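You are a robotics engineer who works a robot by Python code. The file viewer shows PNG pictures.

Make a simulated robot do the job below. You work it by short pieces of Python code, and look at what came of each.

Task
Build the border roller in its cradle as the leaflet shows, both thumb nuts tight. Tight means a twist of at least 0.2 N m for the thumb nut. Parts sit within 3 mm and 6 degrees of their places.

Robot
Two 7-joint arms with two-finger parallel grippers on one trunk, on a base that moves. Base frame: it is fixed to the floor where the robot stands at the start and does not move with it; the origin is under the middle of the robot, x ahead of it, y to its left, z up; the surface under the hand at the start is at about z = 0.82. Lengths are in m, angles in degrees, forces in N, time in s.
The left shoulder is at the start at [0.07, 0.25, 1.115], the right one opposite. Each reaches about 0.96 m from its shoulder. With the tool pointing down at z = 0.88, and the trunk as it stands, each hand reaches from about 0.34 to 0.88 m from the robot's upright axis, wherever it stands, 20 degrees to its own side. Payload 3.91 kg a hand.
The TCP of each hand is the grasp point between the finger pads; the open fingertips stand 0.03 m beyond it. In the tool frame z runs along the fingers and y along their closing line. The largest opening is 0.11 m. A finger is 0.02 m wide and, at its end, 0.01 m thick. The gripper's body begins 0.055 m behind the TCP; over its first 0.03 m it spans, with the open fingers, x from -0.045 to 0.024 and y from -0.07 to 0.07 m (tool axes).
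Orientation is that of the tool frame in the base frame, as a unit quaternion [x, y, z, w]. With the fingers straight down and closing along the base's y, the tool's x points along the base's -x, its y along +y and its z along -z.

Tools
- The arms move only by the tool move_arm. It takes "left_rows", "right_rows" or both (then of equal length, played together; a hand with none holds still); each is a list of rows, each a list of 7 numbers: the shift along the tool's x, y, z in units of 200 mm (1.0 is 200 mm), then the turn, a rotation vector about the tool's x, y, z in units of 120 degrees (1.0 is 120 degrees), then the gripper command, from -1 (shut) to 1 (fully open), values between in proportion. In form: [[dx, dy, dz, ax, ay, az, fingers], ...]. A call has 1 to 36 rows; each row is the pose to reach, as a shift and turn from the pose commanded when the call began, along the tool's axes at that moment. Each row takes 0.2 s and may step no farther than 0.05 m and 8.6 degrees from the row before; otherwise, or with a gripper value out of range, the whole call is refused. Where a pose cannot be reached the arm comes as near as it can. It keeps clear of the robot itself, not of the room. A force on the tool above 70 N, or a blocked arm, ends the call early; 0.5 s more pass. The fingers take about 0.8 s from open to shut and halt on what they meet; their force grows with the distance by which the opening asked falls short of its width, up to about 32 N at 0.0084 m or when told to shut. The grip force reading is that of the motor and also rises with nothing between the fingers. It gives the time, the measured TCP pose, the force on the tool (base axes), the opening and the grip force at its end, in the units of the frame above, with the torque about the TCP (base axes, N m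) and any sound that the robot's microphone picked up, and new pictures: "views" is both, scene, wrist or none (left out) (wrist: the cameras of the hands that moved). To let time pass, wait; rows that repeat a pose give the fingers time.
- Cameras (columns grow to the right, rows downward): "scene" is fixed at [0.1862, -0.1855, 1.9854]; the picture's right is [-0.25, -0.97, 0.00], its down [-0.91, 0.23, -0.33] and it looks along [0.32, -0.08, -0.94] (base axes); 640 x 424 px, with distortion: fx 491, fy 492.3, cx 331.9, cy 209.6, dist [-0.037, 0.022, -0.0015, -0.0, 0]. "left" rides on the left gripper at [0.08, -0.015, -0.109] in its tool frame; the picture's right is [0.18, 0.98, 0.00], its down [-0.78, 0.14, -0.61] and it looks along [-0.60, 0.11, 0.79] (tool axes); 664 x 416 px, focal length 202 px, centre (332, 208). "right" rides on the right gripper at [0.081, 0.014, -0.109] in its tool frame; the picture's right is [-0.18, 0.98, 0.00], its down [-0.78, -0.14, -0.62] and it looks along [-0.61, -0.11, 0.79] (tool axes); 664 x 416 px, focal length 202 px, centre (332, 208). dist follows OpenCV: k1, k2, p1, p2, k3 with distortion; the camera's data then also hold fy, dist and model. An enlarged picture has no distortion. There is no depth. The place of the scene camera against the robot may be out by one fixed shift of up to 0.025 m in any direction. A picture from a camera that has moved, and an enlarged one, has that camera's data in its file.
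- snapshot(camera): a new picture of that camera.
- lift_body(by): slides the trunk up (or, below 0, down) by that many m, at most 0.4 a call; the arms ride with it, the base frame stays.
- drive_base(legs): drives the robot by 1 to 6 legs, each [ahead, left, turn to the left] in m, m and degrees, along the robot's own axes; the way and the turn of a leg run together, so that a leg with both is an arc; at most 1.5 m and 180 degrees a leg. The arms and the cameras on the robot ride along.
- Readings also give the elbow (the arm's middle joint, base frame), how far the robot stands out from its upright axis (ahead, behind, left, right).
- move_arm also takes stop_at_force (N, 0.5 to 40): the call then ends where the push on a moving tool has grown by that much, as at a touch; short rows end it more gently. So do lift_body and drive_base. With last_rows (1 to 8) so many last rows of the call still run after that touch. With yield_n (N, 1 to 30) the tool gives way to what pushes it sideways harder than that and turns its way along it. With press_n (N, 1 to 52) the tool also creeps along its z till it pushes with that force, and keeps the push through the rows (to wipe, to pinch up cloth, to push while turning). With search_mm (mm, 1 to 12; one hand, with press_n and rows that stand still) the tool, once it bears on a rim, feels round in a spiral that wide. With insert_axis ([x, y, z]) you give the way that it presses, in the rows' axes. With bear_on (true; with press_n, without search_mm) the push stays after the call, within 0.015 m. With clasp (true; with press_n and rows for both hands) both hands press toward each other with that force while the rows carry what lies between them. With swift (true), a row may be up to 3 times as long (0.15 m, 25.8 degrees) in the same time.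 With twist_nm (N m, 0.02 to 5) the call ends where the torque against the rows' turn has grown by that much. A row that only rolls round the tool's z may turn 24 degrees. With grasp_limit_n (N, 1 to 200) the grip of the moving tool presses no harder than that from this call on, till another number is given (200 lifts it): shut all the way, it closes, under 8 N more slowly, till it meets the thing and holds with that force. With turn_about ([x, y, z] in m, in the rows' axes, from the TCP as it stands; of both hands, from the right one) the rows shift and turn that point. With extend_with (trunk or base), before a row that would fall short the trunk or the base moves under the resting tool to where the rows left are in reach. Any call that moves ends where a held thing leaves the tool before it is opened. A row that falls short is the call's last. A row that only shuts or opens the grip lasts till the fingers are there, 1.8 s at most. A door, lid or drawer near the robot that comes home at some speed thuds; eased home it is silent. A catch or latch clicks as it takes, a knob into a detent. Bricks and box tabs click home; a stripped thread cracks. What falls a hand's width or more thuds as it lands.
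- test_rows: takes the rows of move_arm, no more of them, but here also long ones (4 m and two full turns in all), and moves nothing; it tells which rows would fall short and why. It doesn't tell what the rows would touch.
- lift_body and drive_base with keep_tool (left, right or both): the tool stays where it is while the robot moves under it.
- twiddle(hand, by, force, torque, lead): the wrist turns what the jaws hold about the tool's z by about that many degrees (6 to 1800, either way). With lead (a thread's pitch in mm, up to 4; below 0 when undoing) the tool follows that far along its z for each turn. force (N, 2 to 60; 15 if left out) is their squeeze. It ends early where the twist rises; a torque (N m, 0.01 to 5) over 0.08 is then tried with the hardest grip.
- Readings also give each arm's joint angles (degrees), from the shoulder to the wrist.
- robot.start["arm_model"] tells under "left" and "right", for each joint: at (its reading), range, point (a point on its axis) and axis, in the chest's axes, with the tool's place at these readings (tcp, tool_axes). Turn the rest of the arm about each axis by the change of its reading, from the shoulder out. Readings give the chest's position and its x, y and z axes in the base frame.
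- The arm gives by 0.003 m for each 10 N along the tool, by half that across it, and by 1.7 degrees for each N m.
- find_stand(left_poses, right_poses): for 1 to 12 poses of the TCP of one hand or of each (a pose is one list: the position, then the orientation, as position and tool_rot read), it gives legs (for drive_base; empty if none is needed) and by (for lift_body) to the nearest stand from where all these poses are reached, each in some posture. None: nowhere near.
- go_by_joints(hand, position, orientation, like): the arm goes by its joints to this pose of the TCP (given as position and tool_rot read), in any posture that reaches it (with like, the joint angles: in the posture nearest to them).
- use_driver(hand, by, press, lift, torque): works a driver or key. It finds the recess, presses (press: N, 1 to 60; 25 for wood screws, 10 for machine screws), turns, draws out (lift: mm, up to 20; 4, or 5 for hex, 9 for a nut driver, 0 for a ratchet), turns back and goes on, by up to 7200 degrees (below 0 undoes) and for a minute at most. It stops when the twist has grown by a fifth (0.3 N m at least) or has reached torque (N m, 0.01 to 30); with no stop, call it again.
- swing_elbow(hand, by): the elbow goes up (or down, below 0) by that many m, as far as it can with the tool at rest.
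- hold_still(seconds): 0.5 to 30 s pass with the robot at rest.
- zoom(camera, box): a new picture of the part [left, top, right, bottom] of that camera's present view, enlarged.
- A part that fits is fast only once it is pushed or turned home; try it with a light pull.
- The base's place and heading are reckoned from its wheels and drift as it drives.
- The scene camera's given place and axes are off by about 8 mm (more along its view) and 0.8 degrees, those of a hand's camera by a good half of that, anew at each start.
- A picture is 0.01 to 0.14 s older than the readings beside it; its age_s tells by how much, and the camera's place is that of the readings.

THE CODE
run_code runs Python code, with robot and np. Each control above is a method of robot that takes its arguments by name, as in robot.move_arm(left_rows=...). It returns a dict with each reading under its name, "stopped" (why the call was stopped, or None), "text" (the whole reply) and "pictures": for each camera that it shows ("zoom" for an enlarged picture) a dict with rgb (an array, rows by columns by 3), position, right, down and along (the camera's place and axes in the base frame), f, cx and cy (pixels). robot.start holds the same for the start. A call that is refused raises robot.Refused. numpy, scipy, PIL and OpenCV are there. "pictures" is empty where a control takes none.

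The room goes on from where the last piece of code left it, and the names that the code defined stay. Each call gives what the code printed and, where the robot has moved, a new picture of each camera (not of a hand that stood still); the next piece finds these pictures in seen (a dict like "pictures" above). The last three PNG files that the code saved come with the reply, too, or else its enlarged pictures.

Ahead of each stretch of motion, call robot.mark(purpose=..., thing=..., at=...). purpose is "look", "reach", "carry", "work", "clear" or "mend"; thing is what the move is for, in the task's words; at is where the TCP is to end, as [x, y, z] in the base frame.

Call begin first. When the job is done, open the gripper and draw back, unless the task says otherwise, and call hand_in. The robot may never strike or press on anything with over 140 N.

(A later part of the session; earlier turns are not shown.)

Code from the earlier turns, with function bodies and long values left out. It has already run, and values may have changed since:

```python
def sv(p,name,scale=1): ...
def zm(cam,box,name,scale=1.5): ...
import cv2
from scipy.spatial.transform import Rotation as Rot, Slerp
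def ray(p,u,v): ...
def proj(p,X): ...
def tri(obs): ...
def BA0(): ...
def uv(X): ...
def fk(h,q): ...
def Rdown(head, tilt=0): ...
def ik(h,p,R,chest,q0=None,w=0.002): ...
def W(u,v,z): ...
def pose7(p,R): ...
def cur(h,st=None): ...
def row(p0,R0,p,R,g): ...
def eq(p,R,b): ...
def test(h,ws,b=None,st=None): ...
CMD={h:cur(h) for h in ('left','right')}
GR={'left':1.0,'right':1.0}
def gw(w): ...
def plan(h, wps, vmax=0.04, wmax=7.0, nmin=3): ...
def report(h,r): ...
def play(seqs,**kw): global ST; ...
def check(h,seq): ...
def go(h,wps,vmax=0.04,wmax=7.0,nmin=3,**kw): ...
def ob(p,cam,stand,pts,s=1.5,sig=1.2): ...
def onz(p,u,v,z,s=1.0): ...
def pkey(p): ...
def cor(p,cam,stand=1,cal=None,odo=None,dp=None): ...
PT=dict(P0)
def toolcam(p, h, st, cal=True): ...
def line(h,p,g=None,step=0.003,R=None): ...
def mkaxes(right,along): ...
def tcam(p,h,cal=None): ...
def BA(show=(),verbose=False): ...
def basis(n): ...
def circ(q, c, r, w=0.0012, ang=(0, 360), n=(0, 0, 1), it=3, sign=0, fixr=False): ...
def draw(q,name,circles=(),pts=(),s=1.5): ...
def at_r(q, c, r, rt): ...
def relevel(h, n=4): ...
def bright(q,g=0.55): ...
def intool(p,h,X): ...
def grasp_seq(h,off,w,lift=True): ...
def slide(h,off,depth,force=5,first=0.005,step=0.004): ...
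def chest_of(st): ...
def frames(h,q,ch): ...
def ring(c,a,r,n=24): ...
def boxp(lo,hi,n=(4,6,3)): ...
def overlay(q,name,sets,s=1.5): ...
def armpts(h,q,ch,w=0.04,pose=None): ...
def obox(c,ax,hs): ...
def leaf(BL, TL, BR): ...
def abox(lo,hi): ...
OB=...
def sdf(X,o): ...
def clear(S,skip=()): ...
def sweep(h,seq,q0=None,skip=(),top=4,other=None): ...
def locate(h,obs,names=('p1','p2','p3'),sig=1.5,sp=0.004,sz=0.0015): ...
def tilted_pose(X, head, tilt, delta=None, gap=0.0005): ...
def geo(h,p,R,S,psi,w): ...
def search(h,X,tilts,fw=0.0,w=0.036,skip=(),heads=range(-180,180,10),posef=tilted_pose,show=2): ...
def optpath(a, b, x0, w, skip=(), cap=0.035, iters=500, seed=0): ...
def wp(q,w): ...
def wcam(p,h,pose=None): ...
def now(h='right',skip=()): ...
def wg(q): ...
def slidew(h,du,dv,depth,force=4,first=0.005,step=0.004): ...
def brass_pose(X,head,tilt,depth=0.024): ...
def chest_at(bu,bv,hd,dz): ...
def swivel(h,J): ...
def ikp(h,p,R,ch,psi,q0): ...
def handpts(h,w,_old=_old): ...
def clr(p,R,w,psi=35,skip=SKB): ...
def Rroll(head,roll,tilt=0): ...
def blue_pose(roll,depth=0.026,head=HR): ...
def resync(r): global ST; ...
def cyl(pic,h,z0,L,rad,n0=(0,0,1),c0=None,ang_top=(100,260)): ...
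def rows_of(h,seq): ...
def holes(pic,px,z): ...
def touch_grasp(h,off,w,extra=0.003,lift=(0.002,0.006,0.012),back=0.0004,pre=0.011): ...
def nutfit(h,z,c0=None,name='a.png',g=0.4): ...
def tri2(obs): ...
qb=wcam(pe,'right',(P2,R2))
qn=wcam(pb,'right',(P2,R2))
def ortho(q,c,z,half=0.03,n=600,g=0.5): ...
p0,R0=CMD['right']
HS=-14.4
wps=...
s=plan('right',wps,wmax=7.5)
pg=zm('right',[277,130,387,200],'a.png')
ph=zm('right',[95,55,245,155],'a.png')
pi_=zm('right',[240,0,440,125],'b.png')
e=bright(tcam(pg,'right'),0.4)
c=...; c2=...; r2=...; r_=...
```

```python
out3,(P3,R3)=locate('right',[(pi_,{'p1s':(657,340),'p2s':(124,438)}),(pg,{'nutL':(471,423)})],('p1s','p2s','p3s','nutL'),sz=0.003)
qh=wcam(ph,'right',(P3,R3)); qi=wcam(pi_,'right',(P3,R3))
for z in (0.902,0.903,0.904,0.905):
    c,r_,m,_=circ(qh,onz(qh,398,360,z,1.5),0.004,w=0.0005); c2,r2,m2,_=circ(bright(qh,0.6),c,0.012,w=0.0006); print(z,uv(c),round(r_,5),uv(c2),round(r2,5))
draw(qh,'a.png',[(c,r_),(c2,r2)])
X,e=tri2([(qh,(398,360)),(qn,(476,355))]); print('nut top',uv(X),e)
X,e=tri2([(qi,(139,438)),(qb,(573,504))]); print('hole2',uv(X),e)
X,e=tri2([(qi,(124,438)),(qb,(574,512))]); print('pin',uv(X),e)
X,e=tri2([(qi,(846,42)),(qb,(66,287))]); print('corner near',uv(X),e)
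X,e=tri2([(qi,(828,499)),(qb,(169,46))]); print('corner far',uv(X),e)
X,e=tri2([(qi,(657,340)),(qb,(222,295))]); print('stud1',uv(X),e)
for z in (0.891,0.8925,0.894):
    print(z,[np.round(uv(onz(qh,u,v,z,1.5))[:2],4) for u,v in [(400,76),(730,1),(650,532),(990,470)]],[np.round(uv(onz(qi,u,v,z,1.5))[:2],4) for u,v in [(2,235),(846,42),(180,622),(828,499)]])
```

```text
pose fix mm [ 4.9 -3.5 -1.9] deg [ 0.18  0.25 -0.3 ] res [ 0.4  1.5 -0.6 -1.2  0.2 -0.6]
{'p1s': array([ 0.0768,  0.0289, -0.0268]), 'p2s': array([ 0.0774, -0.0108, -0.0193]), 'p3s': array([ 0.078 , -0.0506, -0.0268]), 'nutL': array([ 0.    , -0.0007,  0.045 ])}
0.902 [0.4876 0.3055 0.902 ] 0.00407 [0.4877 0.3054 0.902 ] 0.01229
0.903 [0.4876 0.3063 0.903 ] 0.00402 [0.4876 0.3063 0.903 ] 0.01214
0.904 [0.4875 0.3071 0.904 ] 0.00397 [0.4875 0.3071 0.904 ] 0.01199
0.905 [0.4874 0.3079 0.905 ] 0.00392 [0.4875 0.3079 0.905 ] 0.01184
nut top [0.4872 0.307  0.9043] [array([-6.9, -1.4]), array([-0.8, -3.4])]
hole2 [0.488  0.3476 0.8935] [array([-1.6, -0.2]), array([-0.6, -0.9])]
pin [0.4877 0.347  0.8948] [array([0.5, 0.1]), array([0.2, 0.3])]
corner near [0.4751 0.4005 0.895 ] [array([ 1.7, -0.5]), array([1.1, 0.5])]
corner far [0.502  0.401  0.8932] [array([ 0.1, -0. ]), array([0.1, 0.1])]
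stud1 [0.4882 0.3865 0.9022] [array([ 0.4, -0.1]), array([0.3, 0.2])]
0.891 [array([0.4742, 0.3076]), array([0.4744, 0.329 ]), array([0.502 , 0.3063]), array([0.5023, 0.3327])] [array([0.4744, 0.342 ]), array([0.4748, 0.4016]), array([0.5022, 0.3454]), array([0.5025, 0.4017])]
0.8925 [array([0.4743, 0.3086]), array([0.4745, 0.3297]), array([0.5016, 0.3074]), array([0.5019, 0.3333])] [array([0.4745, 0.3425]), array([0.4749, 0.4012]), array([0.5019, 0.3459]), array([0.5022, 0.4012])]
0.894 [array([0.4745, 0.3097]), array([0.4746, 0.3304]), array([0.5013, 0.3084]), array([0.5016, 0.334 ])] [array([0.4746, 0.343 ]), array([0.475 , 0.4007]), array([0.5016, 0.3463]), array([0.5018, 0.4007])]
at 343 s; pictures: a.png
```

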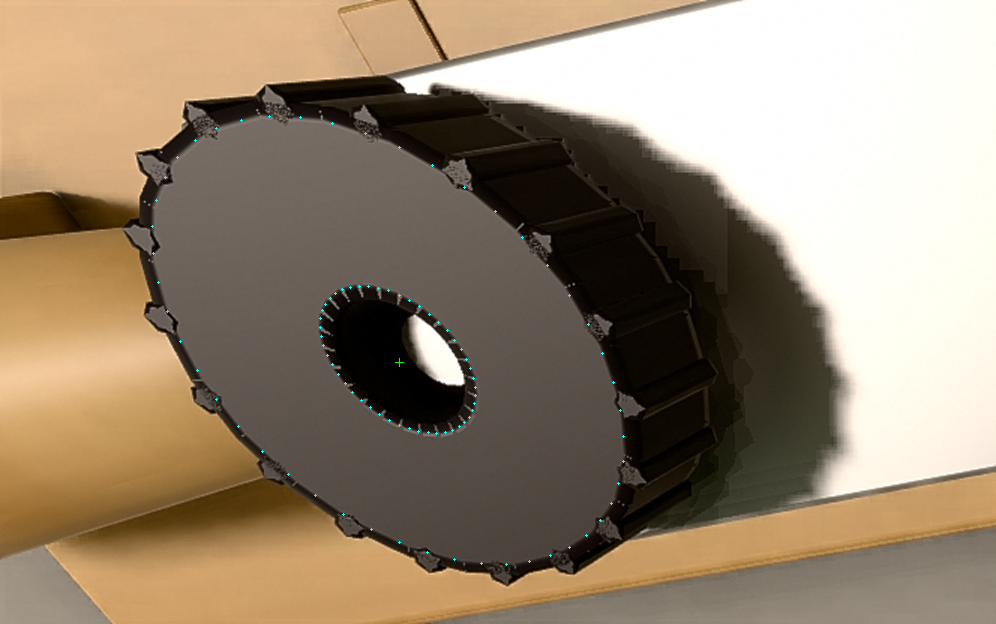

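```python
p0,R0=CMD['right']; P,R=cur('right')
d=R@np.array([0.0,-0.0006,0]); d[2]=0
pe_=p0+d-[0,0,0.0235]
robot.mark(purpose='reach',thing='thumb nut',at=pe_.tolist())
seq=[(p0+d-[0,0,dz],R0,gw(w)) for dz,w in ((0.005,0.042),(0.013,0.039),(0.020,0.037),(0.0235,0.036))]
r=play({'right':seq},stop_at_force=3)
if not r['stopped']:
    r=play({'right':[(pe_,R0,gw(0.028)),(pe_,R0,-1),(pe_,R0,-1)]})
c,pb=nutfit('right',0.022,name='c.png')
```

```text
right t 344.0 stop None | uvz [0.562  0.3601 0.854 ] res mm [-0.3  0.4 -0.5] deg [ 0.11 -0.01  0.26] F uvz [-0.6 -0.1  0.3] M [0.03, 0.01, 0.04] w 0.0354 gf 0.0 q [85.0, -7.3, -95.6, 67.2, -92.9, 83.3, -81.8]
    ["right joints allow a turn about the tool's z of: [250.0, -90.0]"]
right t 345.2 stop None | uvz [0.5617 0.3599 0.8536] res mm [-0.6  0.2 -0.9] deg [ 0.23 -0.03  0.26] F uvz [-0.2 -0.1 -0.3] M [0.04, 0.02, 0.01] w 0.0253 gf 32.1 q [85.0, -7.1, -95.6, 67.5, -93.0, 83.1, -81.7]
    ["right joints allow a turn about the tool's z of: [250.0, -90.0]"]
hole [0.0008 0.0002 0.022 ] 0.00334 0.035 rim [0.0009 0.0001 0.022 ] 0.064
at 345 s; pictures: scene, right, c.png
```

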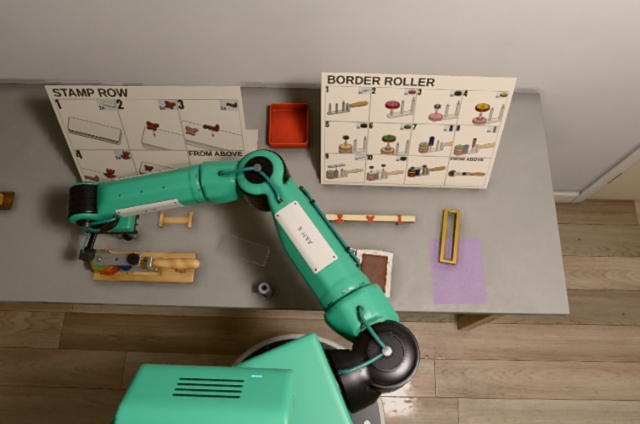

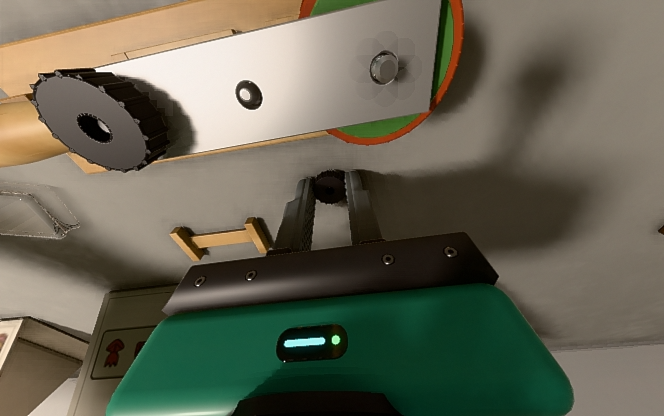

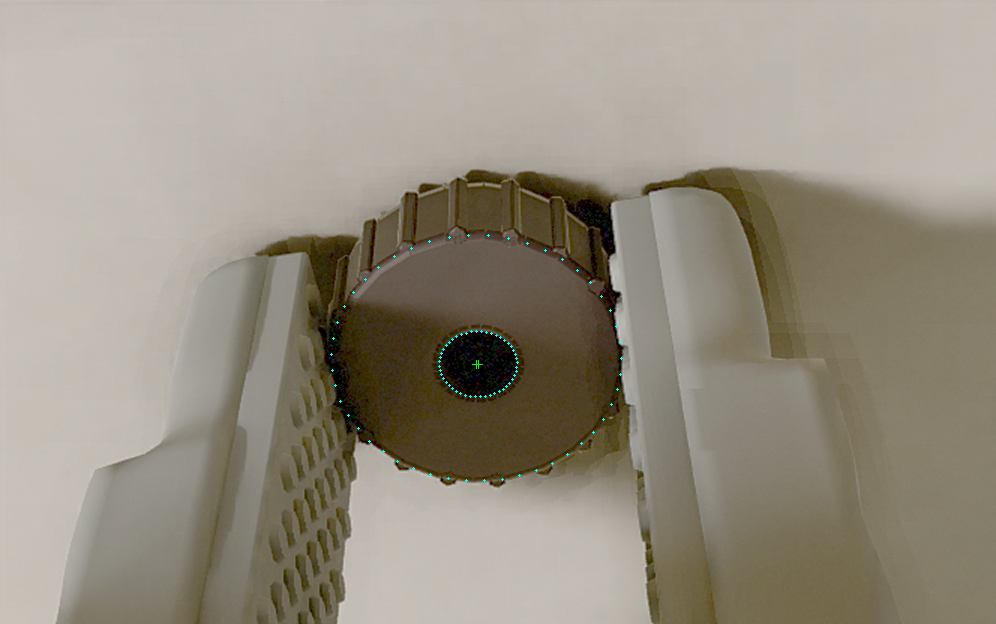

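```python
p0,R0=CMD['right']
robot.mark(purpose='carry',thing='thumb nut',at=W(0.4845,0.3895,0.965).tolist())
pre=[(p0+[0,0,dz],R0,-1) for dz in (0.002,0.008,0.02)]
CMD['right']=(pre[-1][0],R0)
s=plan('right',[wg([0.556,0.363,0.925,HS,0]),wg([0.525,0.376,0.962,HS,0]),wg([0.4845,0.3895,0.965,HS,0])],vmax=0.028)
CMD['right']=(p0,R0); s=pre+s
t=check('right',s); print(t); sweep('right',s,top=6)
if 'every row is in reach' in t:
    r=play({'right':s})
    pa=zm('right',[220,120,400,232],'a.png')
    c,pb=nutfit('right',0.0225,name='b.png')
```

```text
every row is in reach
right 10 rows; ik err 0.0 end q [ 93. -13. -89.  69. -87.  91. -74.] [(('fing', 'board'), 25, 0), (('fing', 'assy'), 28, 7), (('fing', 'wheels'), 30, 5), (('body', 'wheels'), 32, 0), (('body', 'assy'), 37, 0), (('body', 'handle'), 49, 0)]
right t 347.6 stop None | uvz [0.4847 0.3904 0.9652] res mm [0.2 0.9 0.2] deg [ 0.11 -0.01  0.26] F uvz [0.3 0.3 0.4] M [-0.02, -0.01, 0.01] w 0.0253 gf 32.2 q [93.6, -13.4, -89.4, 69.6, -87.0, 90.6, -73.6]
    ["right joints allow a turn about the tool's z of: [250.0, -90.0]"]
hole [0.0001 0.0001 0.0225] 0.00363 0.099 rim [0.0004 0.0002 0.0225] 0.084
at 348 s; pictures: scene, right, a.png, b.png
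```

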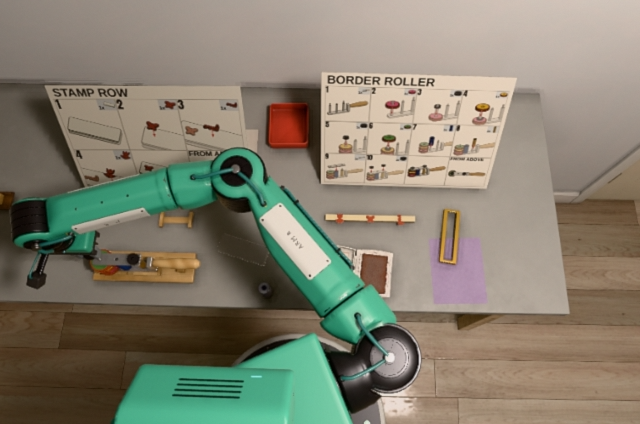

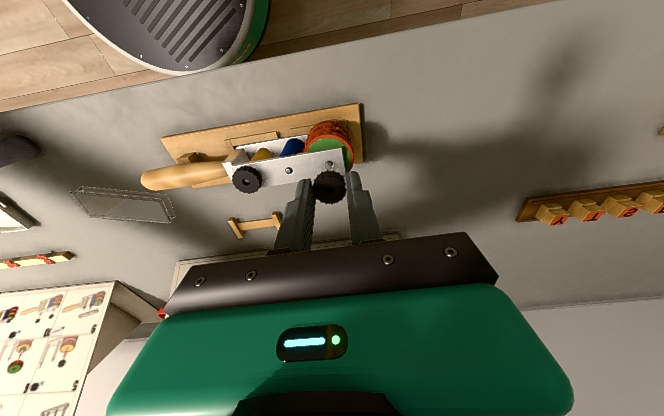

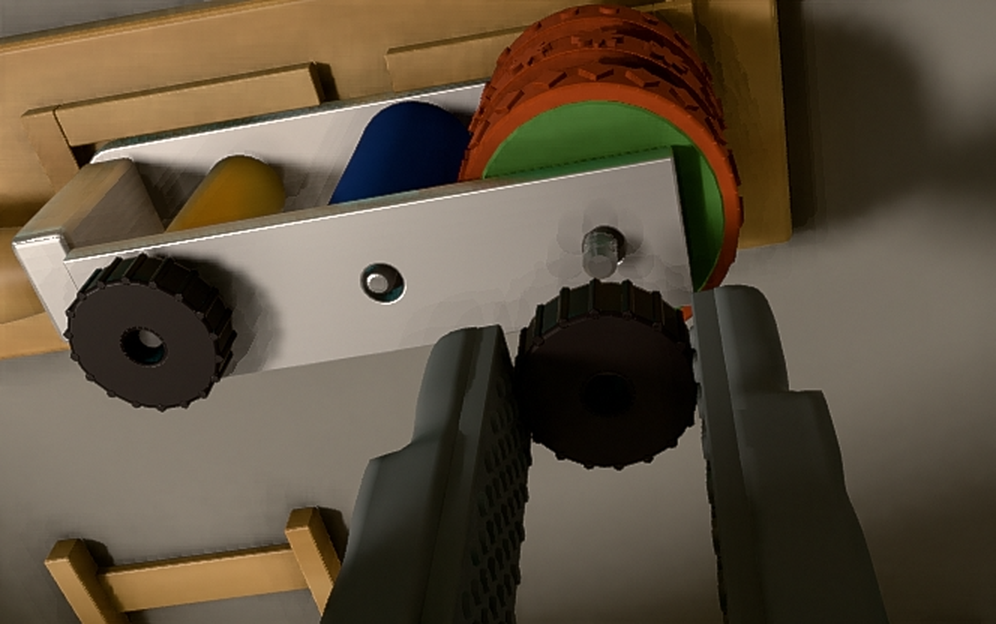

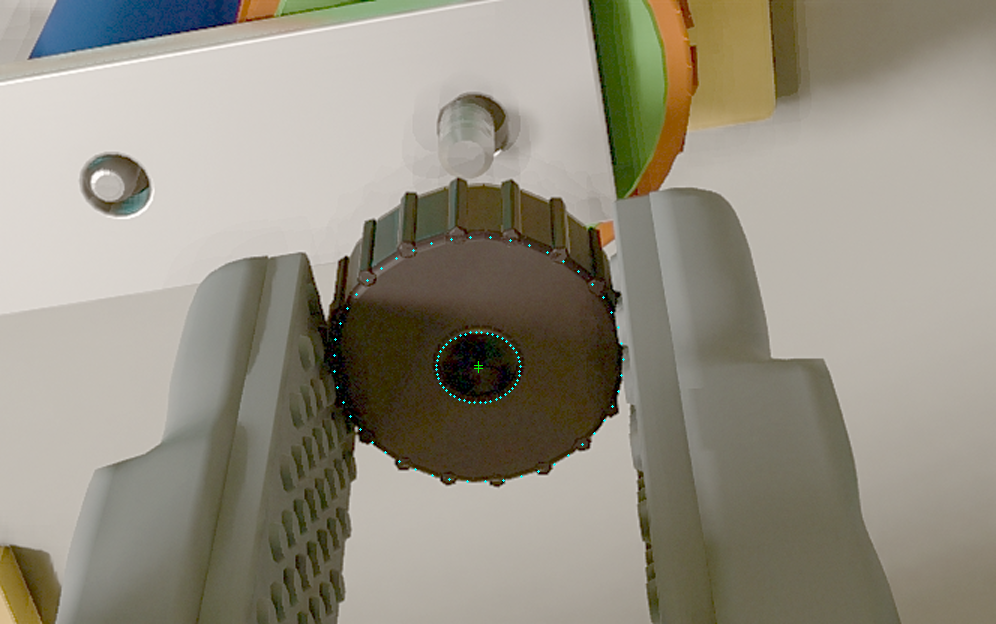

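```python
PT['nut3']=W(0.4873,0.3070,0.9042)
out,(Pf,Rf)=locate('right',[(pb,{'p1s':(465,157),'p2s':(106,186)}),(pa,{'nut3':(144,346)})],('p1s','p2s','nut3'),sz=0.002)
P,R=cur('right'); print(uv(P+R@out['p1s']))
t=tcam(pb,'right')
for z in (0.0215,0.0225,0.0235):
    c2,r2,m2,_=circ(bright(t,0.4),onz(t,478,364,z,1.5),0.004,w=0.0004); print(z,c2,r2)
# plate corner as a landmark for the close view
qa2=wcam(pa,'right',(Pf,Rf)); X=onz(qa2,672,159,0.8937,1.5); print(uv(X)); PT['pcN']=X
```

```text
pose fix mm [ 4.4 -2.9 -1.5] deg [ 0.23 -0.04 -0.36] res [-0.5  2.3  0.3 -1.8  0.3 -0.8]
{'p1s': array([ 0.0008, -0.0014,  0.0616]), 'p2s': array([ 0.0014, -0.0412,  0.0691]), 'nut3': array([ 0.0017, -0.0809,  0.059 ])}
[0.4839 0.3891 0.9036]
0.0215 [0.0011 0.0003 0.0215] 0.0039028741569978338
0.0225 [0.0005 0.0002 0.0225] 0.003946486410527913
0.0235 [-0.0001  0.      0.0235] 0.003967080913173943
[0.4753 0.4012 0.8937]
at 348 s; pictures: none, as the robot has not moved
```

```python
p0,R0=CMD['right']
d=R@np.array([0.0004,-0.0015,0]); d[2]=0
tgt=p0+d+[0,0,-0.026]
robot.mark(purpose='carry',thing='thumb nut',at=(tgt-[0,0,0.005]).tolist())
r=go('right',[(tgt,R0,-1)],vmax=0.011)
pa=zm('right',[200,130,380,242],'a.png')
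c,pb=nutfit('right',0.023,name='b.png')
```

```text
right t 348.8 stop None | uvz [0.4852 0.39   0.9379] res mm [ 1.1  2.  -1.1] deg [ 0.11 -0.01  0.26] F uvz [1.3 0.7 0.6] M [-0.02, -0.01, 0.02] w 0.0253 gf 32.3 q [91.5, -13.3, -91.1, 69.9, -88.4, 88.8, -73.6]
    ["right joints allow a turn about the tool's z of: [240.0, -90.0]"]
hole [0.0001 0.0001 0.023 ] 0.00335 0.041 rim [0.     0.0001 0.023 ] 0.082
at 349 s; pictures: scene, right, a.png, b.png
```

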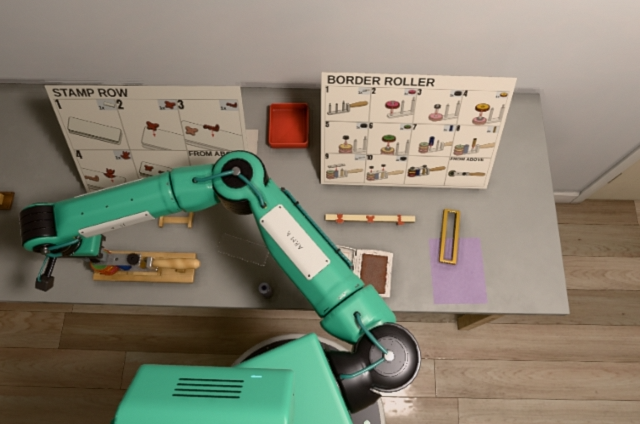

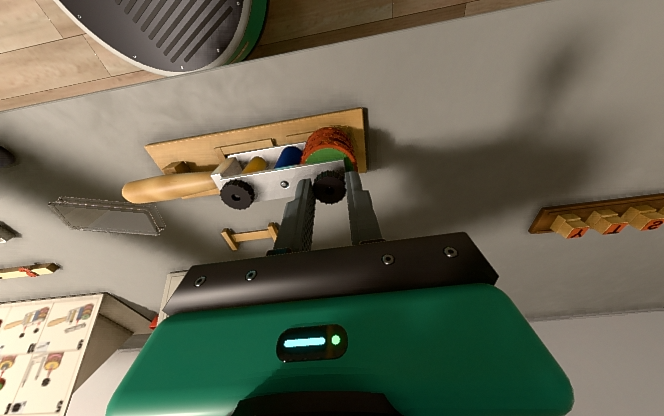

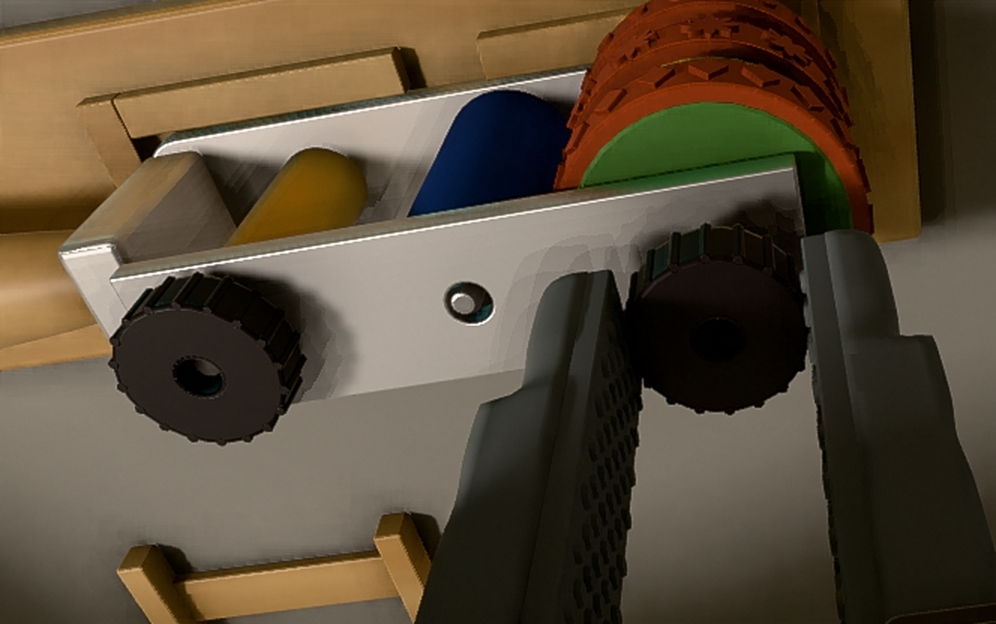

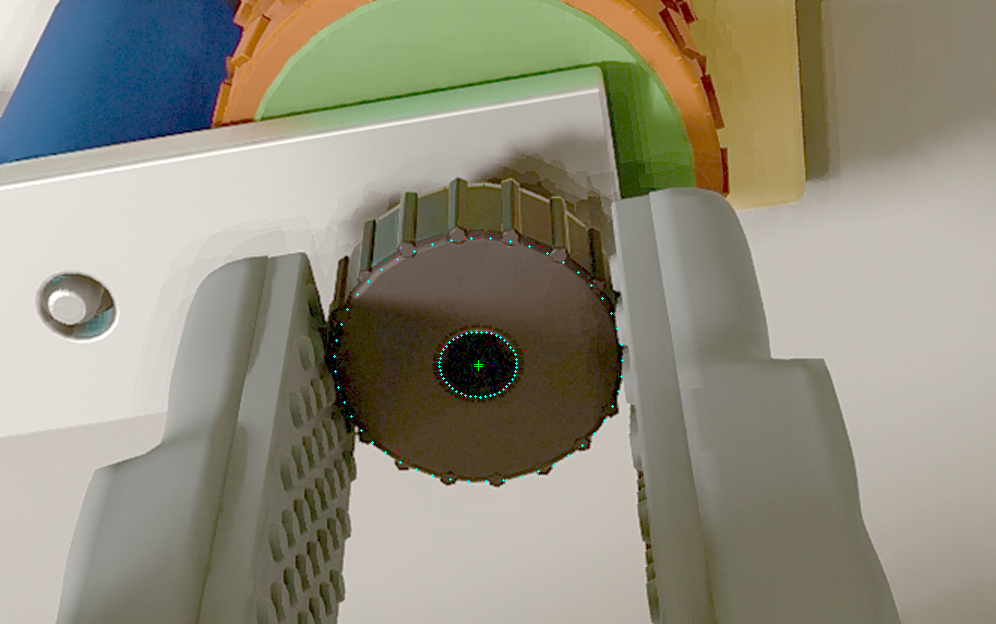

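```python
out,(Pf,Rf)=locate('right',[(pb,{'p2s':(65,306)}),(pa,{'nut3':(199,376),'pcN':(793,168)})],('p1s','p2s','nut3'),sz=0.002)
P,R=cur('right'); print(uv(P+R@out['p1s']))
```

```text
pose fix mm [ 4.1 -2.8 -0.8] deg [ 0.15 -0.05 -0.27] res [-0.4 -0.3  0.2 -0.9  0.3  1.4]
{'p1s': array([ 0.0011, -0.0009,  0.035 ]), 'p2s': array([ 0.0017, -0.0407,  0.0426]), 'nut3': array([ 0.0021, -0.0804,  0.0325])}
[0.4842 0.3892 0.9029]
at 349 s; pictures: none, as the robot has not moved
```

```python
robot.mark(purpose='carry',thing='thumb nut',at=W(0.4843,0.3892,0.934).tolist())
d=np.array([0.0009,-0.0009,0])
rows=[list(d*k/0.2)+[0,0,0,-1] for k in (0.8,1,1,1,1,1)]
r=robot.move_arm(right_rows=rows,press_n=2.5); ST=r; CMD['right']=(cur('right')[0],CMD['right'][1]); report('right',r); print(r.get('right_mean force'))
pa=zm('right',[200,130,380,242],'a.png')
c,pb=nutfit('right',0.023,name='b.png')
```

```text
right t 350.3 stop None | uvz [0.4824 0.3893 0.933 ] res mm [0. 0. 0.] deg [ 0.23 -0.03  0.26] F uvz [ 1.   0.8 -0.2] M [0.03, -0.04, 0.0] w 0.0253 gf 32.0 q [91.1, -13.2, -91.5, 70.4, -88.7, 88.3, -73.2]
    ["right joints allow a turn about the tool's z of: [240.0, -90.0]"]
[0.26, 0.05, 0.09]
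hole [ 0.     -0.0002  0.023 ] 0.00361 0.128 rim [0.     0.0001 0.023 ] 0.088
at 350 s; pictures: scene, right, a.png, b.png
```

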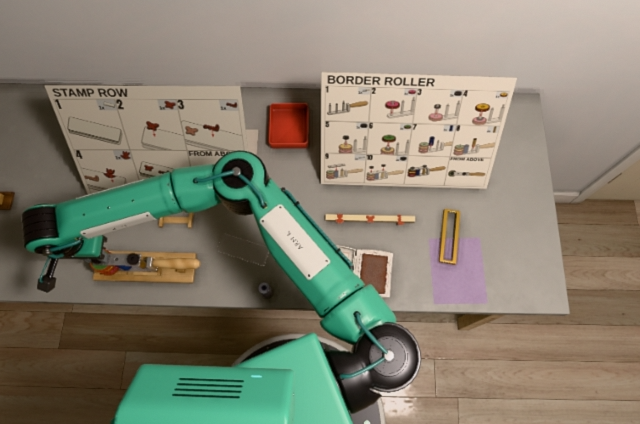

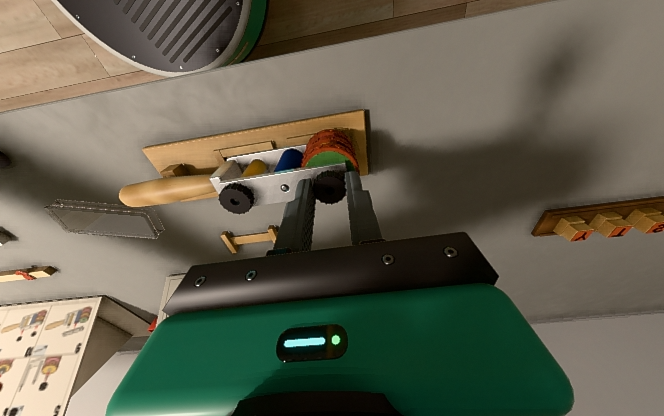

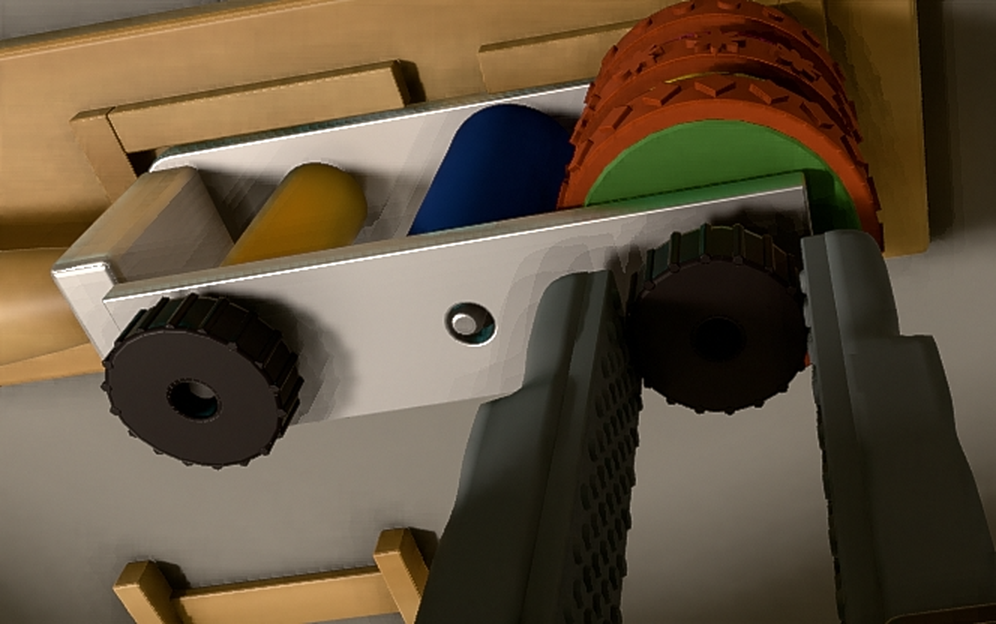

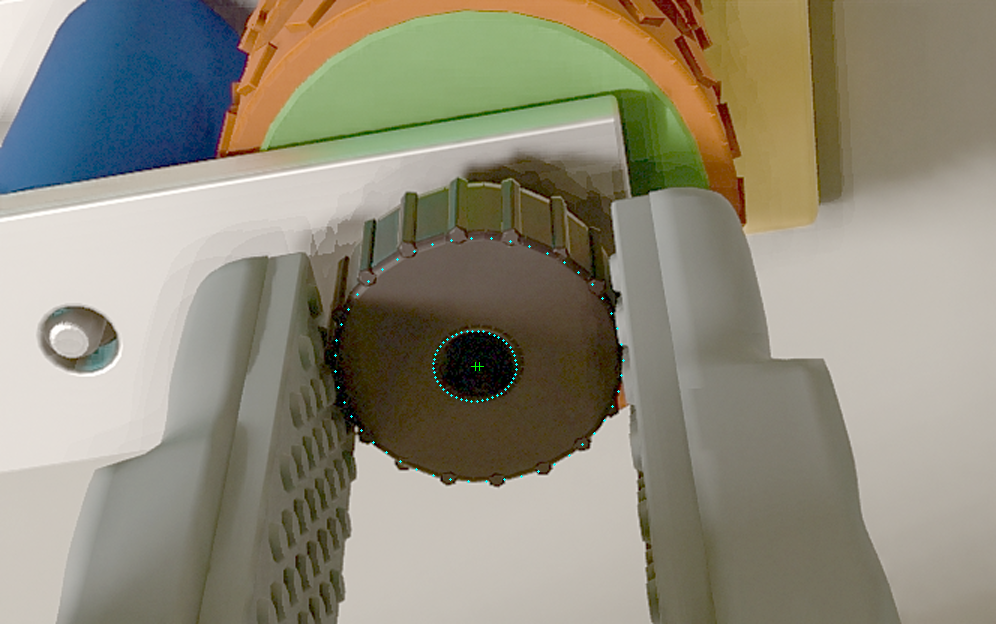

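```python
out,(Pf,Rf)=locate('right',[(pb,{'p2s':(67,339)}),(pa,{'nut3':(195,399),'pcN':(803,186)})],('p1s','p2s','nut3'),sz=0.002)
P,R=cur('right'); print(uv(P+R@out['p1s']))
p0,R0=CMD['right']
seq=[(p0-[0,0,0.006],R0@Rot.from_rotvec([0,0,np.radians(a)]).as_matrix(),gw(0.036)) for a in np.arange(10,235,10)]
q=sweep('right',seq,top=8,skip=('assy',))
def armgap(seq):
    q=np.array(ST['right_joint angles'],float); ch=chest_of(ST); L=np.vstack(list(armpts('left',ST['left_joint angles'],ch,0.045,cur('left')).values())); m=9
    from scipy.spatial import cKDTree
    T=cKDTree(L)
    for p,R,g in seq:
        q,e,a,_=ik('right',p,R,ch,q,w=0.01); m=min(m,T.query(np.vstack(list(armpts('right',q,ch,0.04,(p,R)).values())))[0].min())
    return m
print('gap to left arm',armgap(seq))
```

```text
pose fix mm [ 6.2 -3.1 -1.1] deg [ 0.16 -0.06 -0.29] res [ 0.  -0.4 -0.1 -0.9  0.   1.6]
{'p1s': array([0.0004, 0.0001, 0.0299]), 'p2s': array([ 0.001 , -0.0396,  0.0374]), 'nut3': array([ 0.0013, -0.0794,  0.0272])}
[0.4821 0.3895 0.9031]
right 23 rows; ik err 0.0 end q [ 92. -13. -94.  70. -86.  86. 156.] [(('fing', 'wheels'), 9, 0), (('fing', 'board'), 63, 0), (('fing', 'handle'), 71, 19), (('body', 'wheels'), 94, 1), (('body', 'handle'), 104, 3), (('cam', 'handle'), 148, 22), (('body', 'board'), 148, 1), (('cam', 'wheels'), 148, 20)]
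gap to left arm 0.11538564701252789
at 350 s; pictures: none, as the robot has not moved
```

```python
robot.mark(purpose='work',thing='thumb nut',at=W(0.4825,0.3893,0.932).tolist())
rows=[[0,0,0,0,0,a/120,-1] for a in (8,22,40,58,76,94,112,130,148,166,184,202,216,224)]
r=robot.move_arm(right_rows=rows,press_n=4,twist_nm=0.15)
ST=r; CMD['right']=cur('right'); report('right',r)
c,pb=nutfit('right',0.023,name='c.png')
```

```text
right t 353.5 stop None | uvz [0.4848 0.3894 0.9313] res mm [0. 0. 0.] deg [0. 0. 0.] F uvz [1.4 2.3 3.4] M [0.08, -0.05, 0.04] w 0.0253 gf 32.2 q [93.4, -13.3, -94.4, 70.5, -85.9, 85.8, 151.0]
    ["right joints allow a turn about the tool's z of: [20.0, -320.0]"]
hole [-0.0001  0.0003  0.023 ] 0.00364 0.083 rim [-0.      0.0001  0.023 ] 0.104
at 354 s; pictures: scene, right, c.png
```

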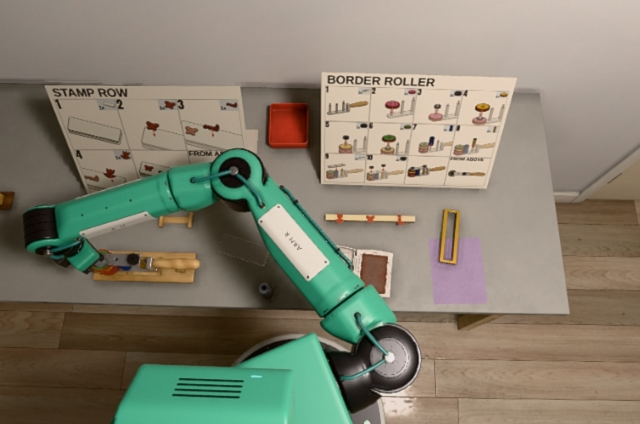

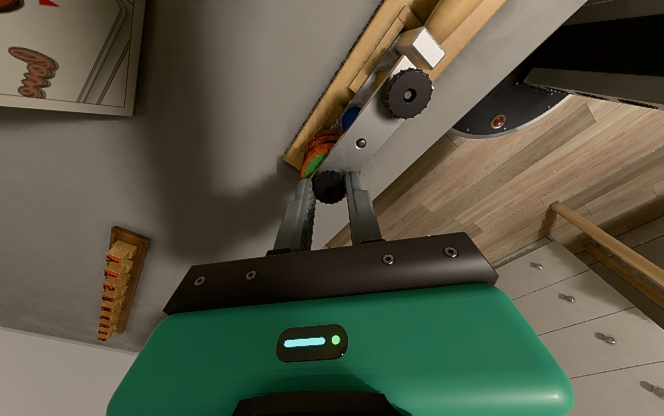

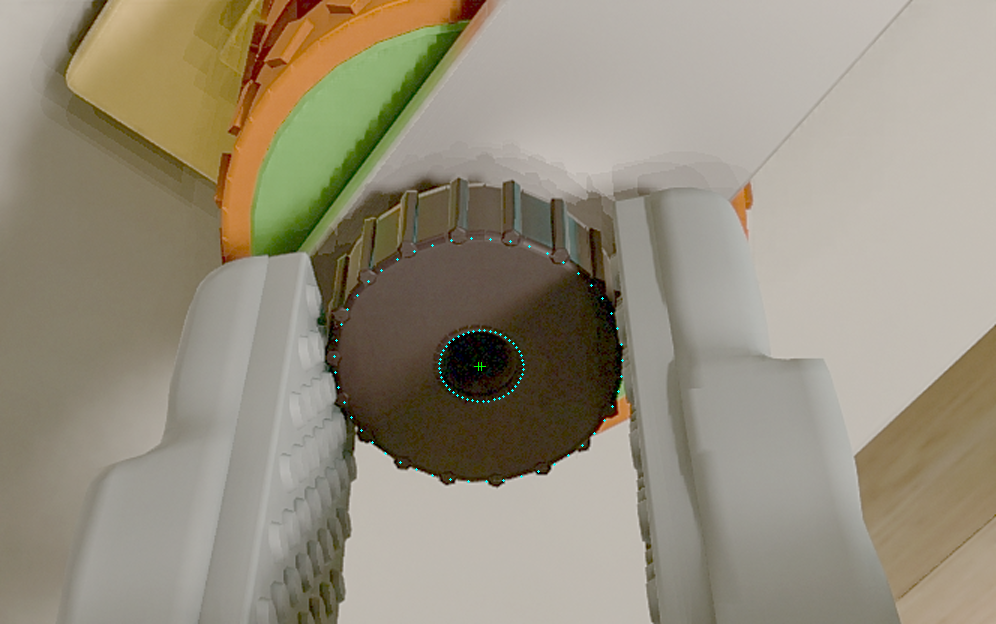

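```python
robot.mark(purpose='work',thing='thumb nut',at=W(0.4845,0.3894,0.9275).tolist())
r=robot.twiddle(hand='right',by=1800,lead=1.0,force=15,torque=0.32)
ST=r; CMD['right']=cur('right'); GR['right']=gw(r['right_width']); report('right',r)
c,pb=nutfit('right',0.023,name='c.png')
```

```text
right t 419.6 stop None | uvz [0.4844 0.3887 0.9276] res mm [0. 0. 0.] deg [0. 0. 0.] F uvz [-0.9 -0.1 -0.1] M [-0.01, 0.01, -0.02] w 0.0396 gf 0.1 q [96.1, -14.0, -98.2, 70.0, -81.9, 83.3, 151.0]
    ['fingers rolled: 1080.0', 'strokes: 7']
hole [0.001  0.0002 0.023 ] 0.00363 0.103 rim [ 0.0006 -0.0001  0.023 ] 0.113
at 420 s; pictures: scene, right, c.png
```

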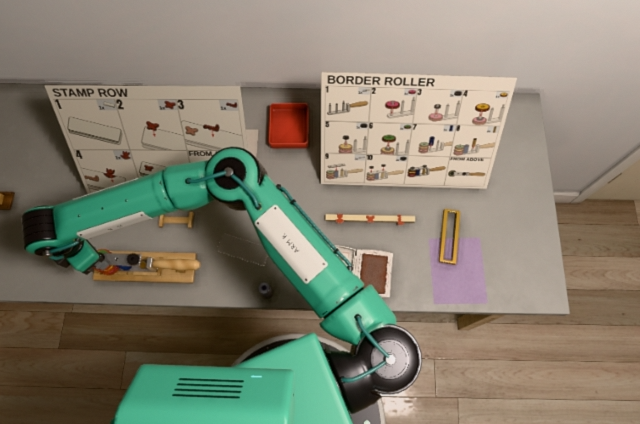

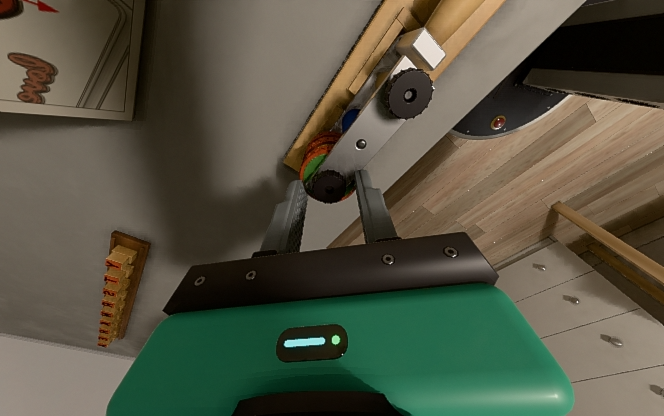

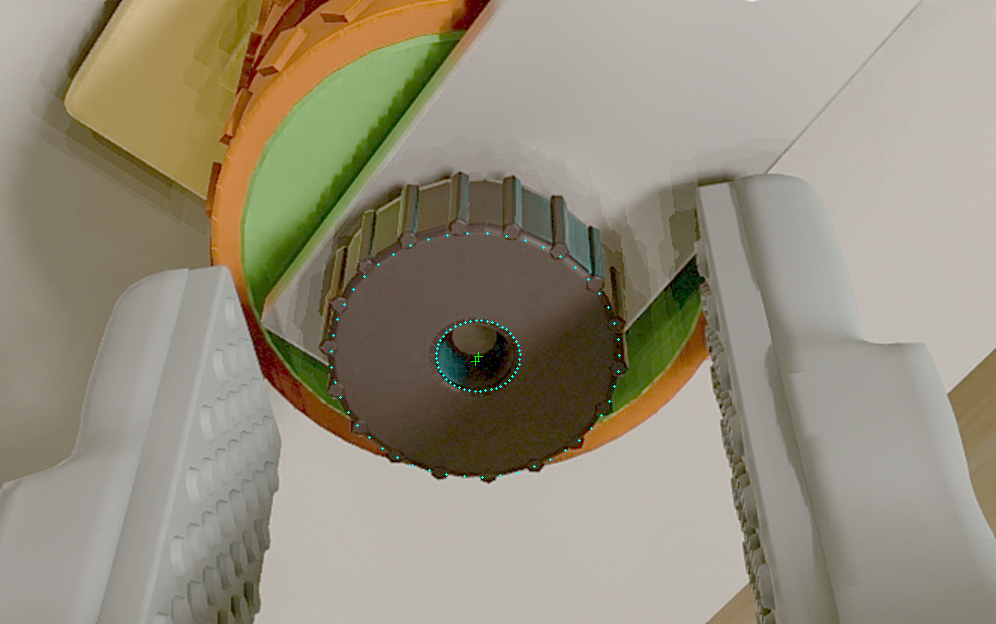

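```python
robot.mark(purpose='work',thing='thumb nut',at=W(0.4844,0.3887,0.927).tolist())
r=robot.twiddle(hand='right',by=720,lead=1.0,force=15,torque=0.32)
ST=r; CMD['right']=cur('right'); GR['right']=gw(r['right_width']); report('right',r)
c,pb=nutfit('right',0.023,name='c.png')
```

```text
right t 450.5 stop the twist at the wrist rose to the torque asked for | uvz [0.4857 0.3886 0.9282] res mm [0. 0. 0.] deg [0. 0. 0.] F uvz [1.2 0.4 0. ] M [0.02, -0.01, -0.02] w 0.0403 gf 0.0 q [93.6, -13.4, -95.3, 70.4, -85.6, 85.2, 18.8]
    ['fingers rolled: 226.0', 'strokes: 4', 'stopped: the twist at the wrist rose to the torque asked for']
hole [-0.     -0.0006  0.023 ] 0.00378 0.109 rim [-0.0001 -0.0006  0.023 ] 0.101
at 451 s; pictures: scene, right, c.png
```

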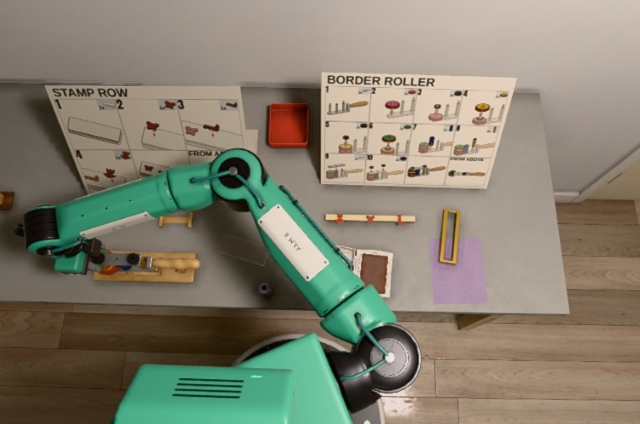

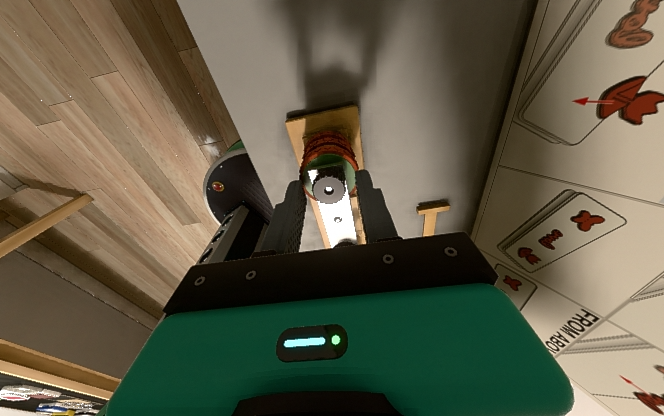

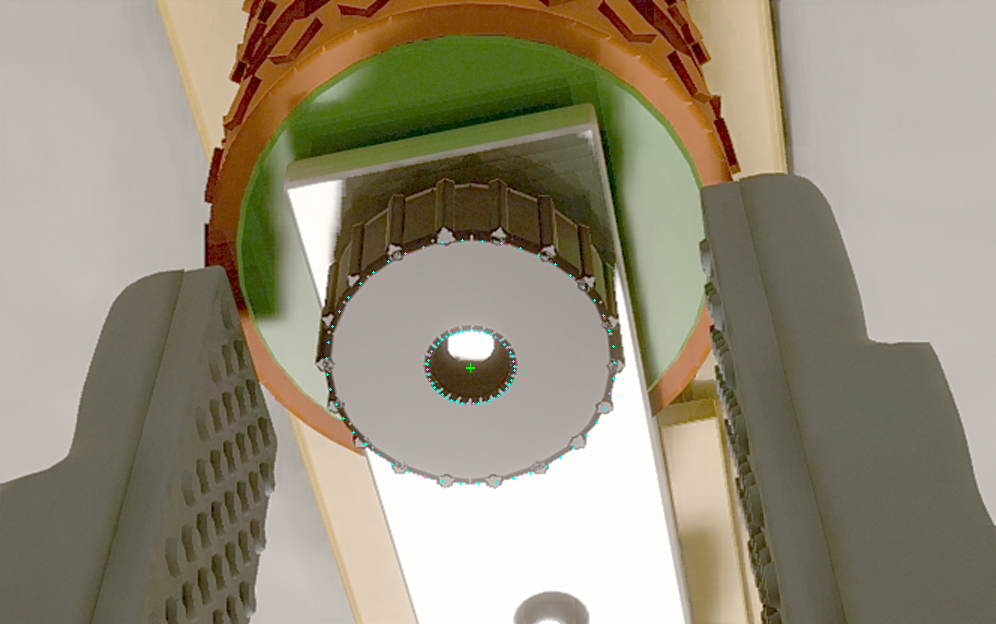

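```python
p0,R0=CMD['right']
robot.mark(purpose='clear',thing='thumb nut',at=W(0.56,0.36,1.03).tolist())
s=plan('right',[(p0+[0,0,0.03],R0,gw(0.05)),(W(0.51,0.38,1.0),R0,gw(0.08)),(W(0.56,0.36,1.03),R0,1.0)],vmax=0.035)
t=check('right',s); print(t); sweep('right',s[1:],top=5)
if 'every row is in reach' in t:
    r=play({'right':s})
    q=wcam(robot.snapshot(camera='right')['pictures']['right'],'right'); px=proj(q,np.array([PT['p1s'],PT['p3s']])); print(px)
    cx,cy=px.mean(0)
    z1=zm('scene',[80,228,205,306],'a.png')
    z2=zm('right',[int(cx-90),int(cy-60),int(cx+90),int(cy+55)],'b.png')
```

```text
every row is in reach
right 5 rows; ik err 0.0 end q [100.  -7. -90.  67. -81.  93.  10.] [(('fing', 'assy'), 30, 0), (('fing', 'wheels'), 45, 0), (('fing', 'board'), 99, 0), (('fing', 'handle'), 102, 0), (('body', 'assy'), 112, 0)]
right t 452.2 stop None | uvz [0.5599 0.3624 1.0314] res mm [-0.1  2.4  1.4] deg [-0.07  0.09 -0.  ] F uvz [ 0.  -0.4 -0.4] M [0.02, -0.03, -0.01] w 0.11 gf 0.1 q [100.8, -7.3, -89.6, 67.1, -80.6, 92.9, 10.0]
    ["right joints allow a turn about the tool's z of: [160.0, -180.0]"]
[[264.6103 136.3633]
 [286.8783 192.5335]]
at 452 s; pictures: scene, right, a.png, b.png
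```

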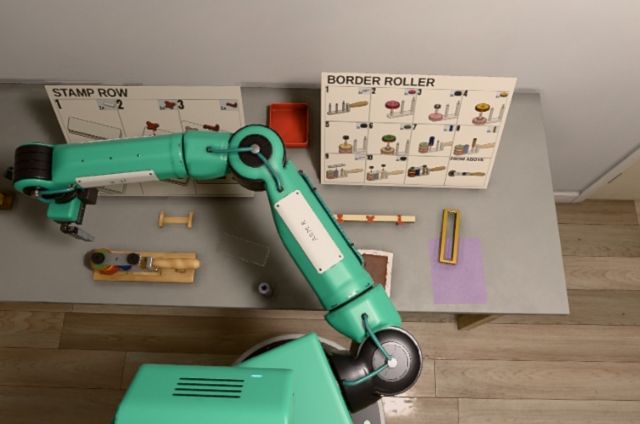

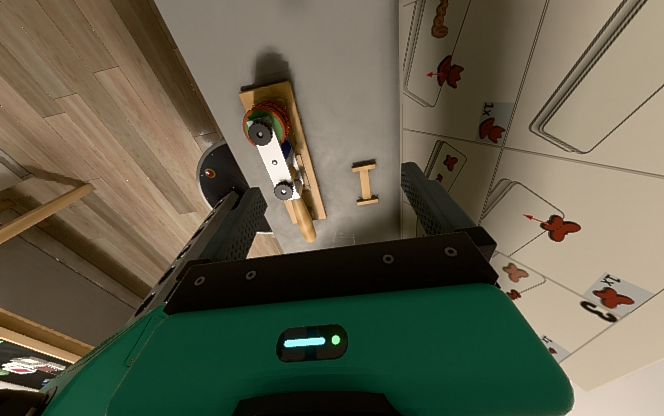

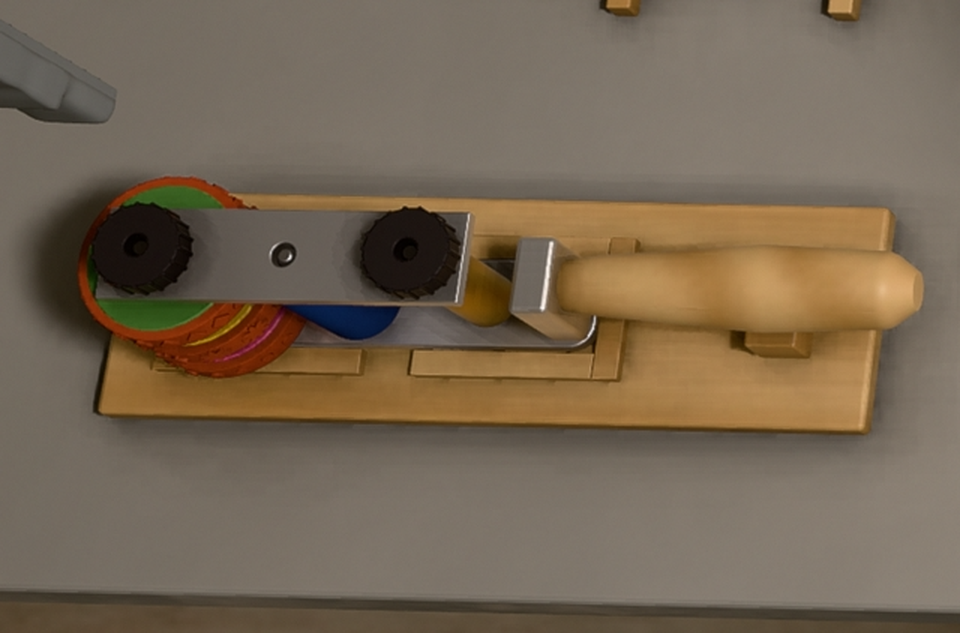

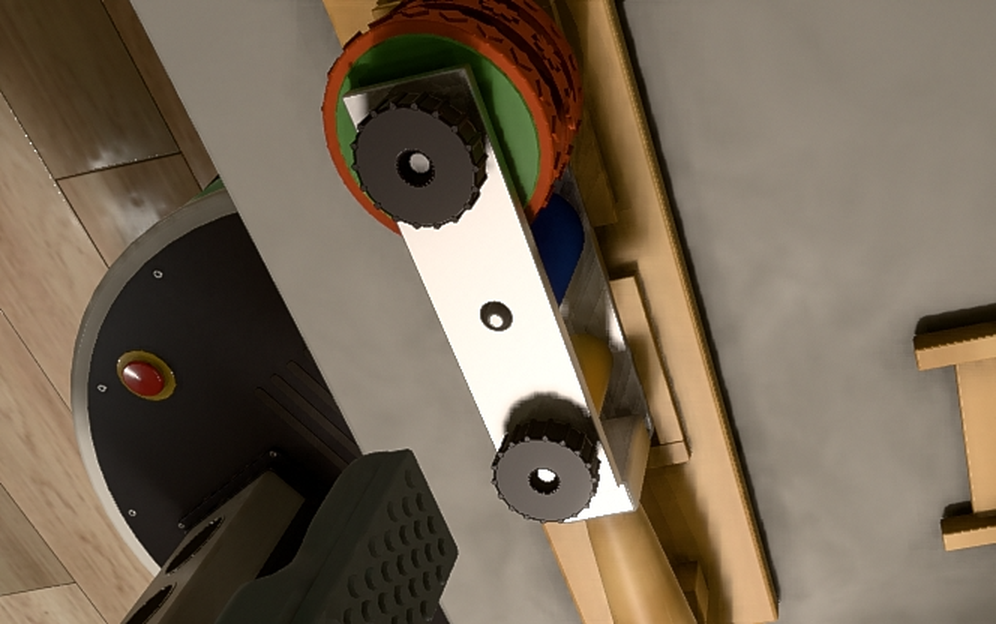

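```python
o,(P4,R4)=locate('right',[(z2,{'p2s':(497,320),'nut3':(544,479),'pcN':(344,97)})],('p1s','p2s','nut3'),sz=0.002)
q4=wcam(z2,'right',(P4,R4))
for z in (0.903,0.904,0.905,0.906): print(z,uv(onz(q4,415,167,z,1.5)),'stud1',uv(PT['p1s']))
a=robot.start['pictures']['scene']['rgb']; b=robot.snapshot(camera='scene')['pictures']['scene']['rgb']
sv(cv2.resize(np.vstack([a[60:330],b[60:330]]),None,fx=1.8,fy=1.8,interpolation=cv2.INTER_CUBIC),'a.png')
print(ST['left_width'],ST['right_width'])
```

```text
pose fix mm [ 3.1 -3.  -0.5] deg [-0.05 -0.04  0.01] res [-1.  -0.1  0.6 -0.   0.6  0.1]
{'p1s': array([ 0.0242, -0.077 ,  0.128 ]), 'p2s': array([-0.0155, -0.0765,  0.1356]), 'nut3': array([-0.0553, -0.0755,  0.1256])}
0.903 [0.4874 0.3866 0.903 ] stud1 [0.4883 0.3865 0.9021]
0.904 [0.4877 0.3868 0.904 ] stud1 [0.4883 0.3865 0.9021]
0.905 [0.4881 0.3871 0.905 ] stud1 [0.4883 0.3865 0.9021]
0.906 [0.4885 0.3873 0.906 ] stud1 [0.4883 0.3865 0.9021]
0.0447 0.11
at 452 s; pictures: a.png
```

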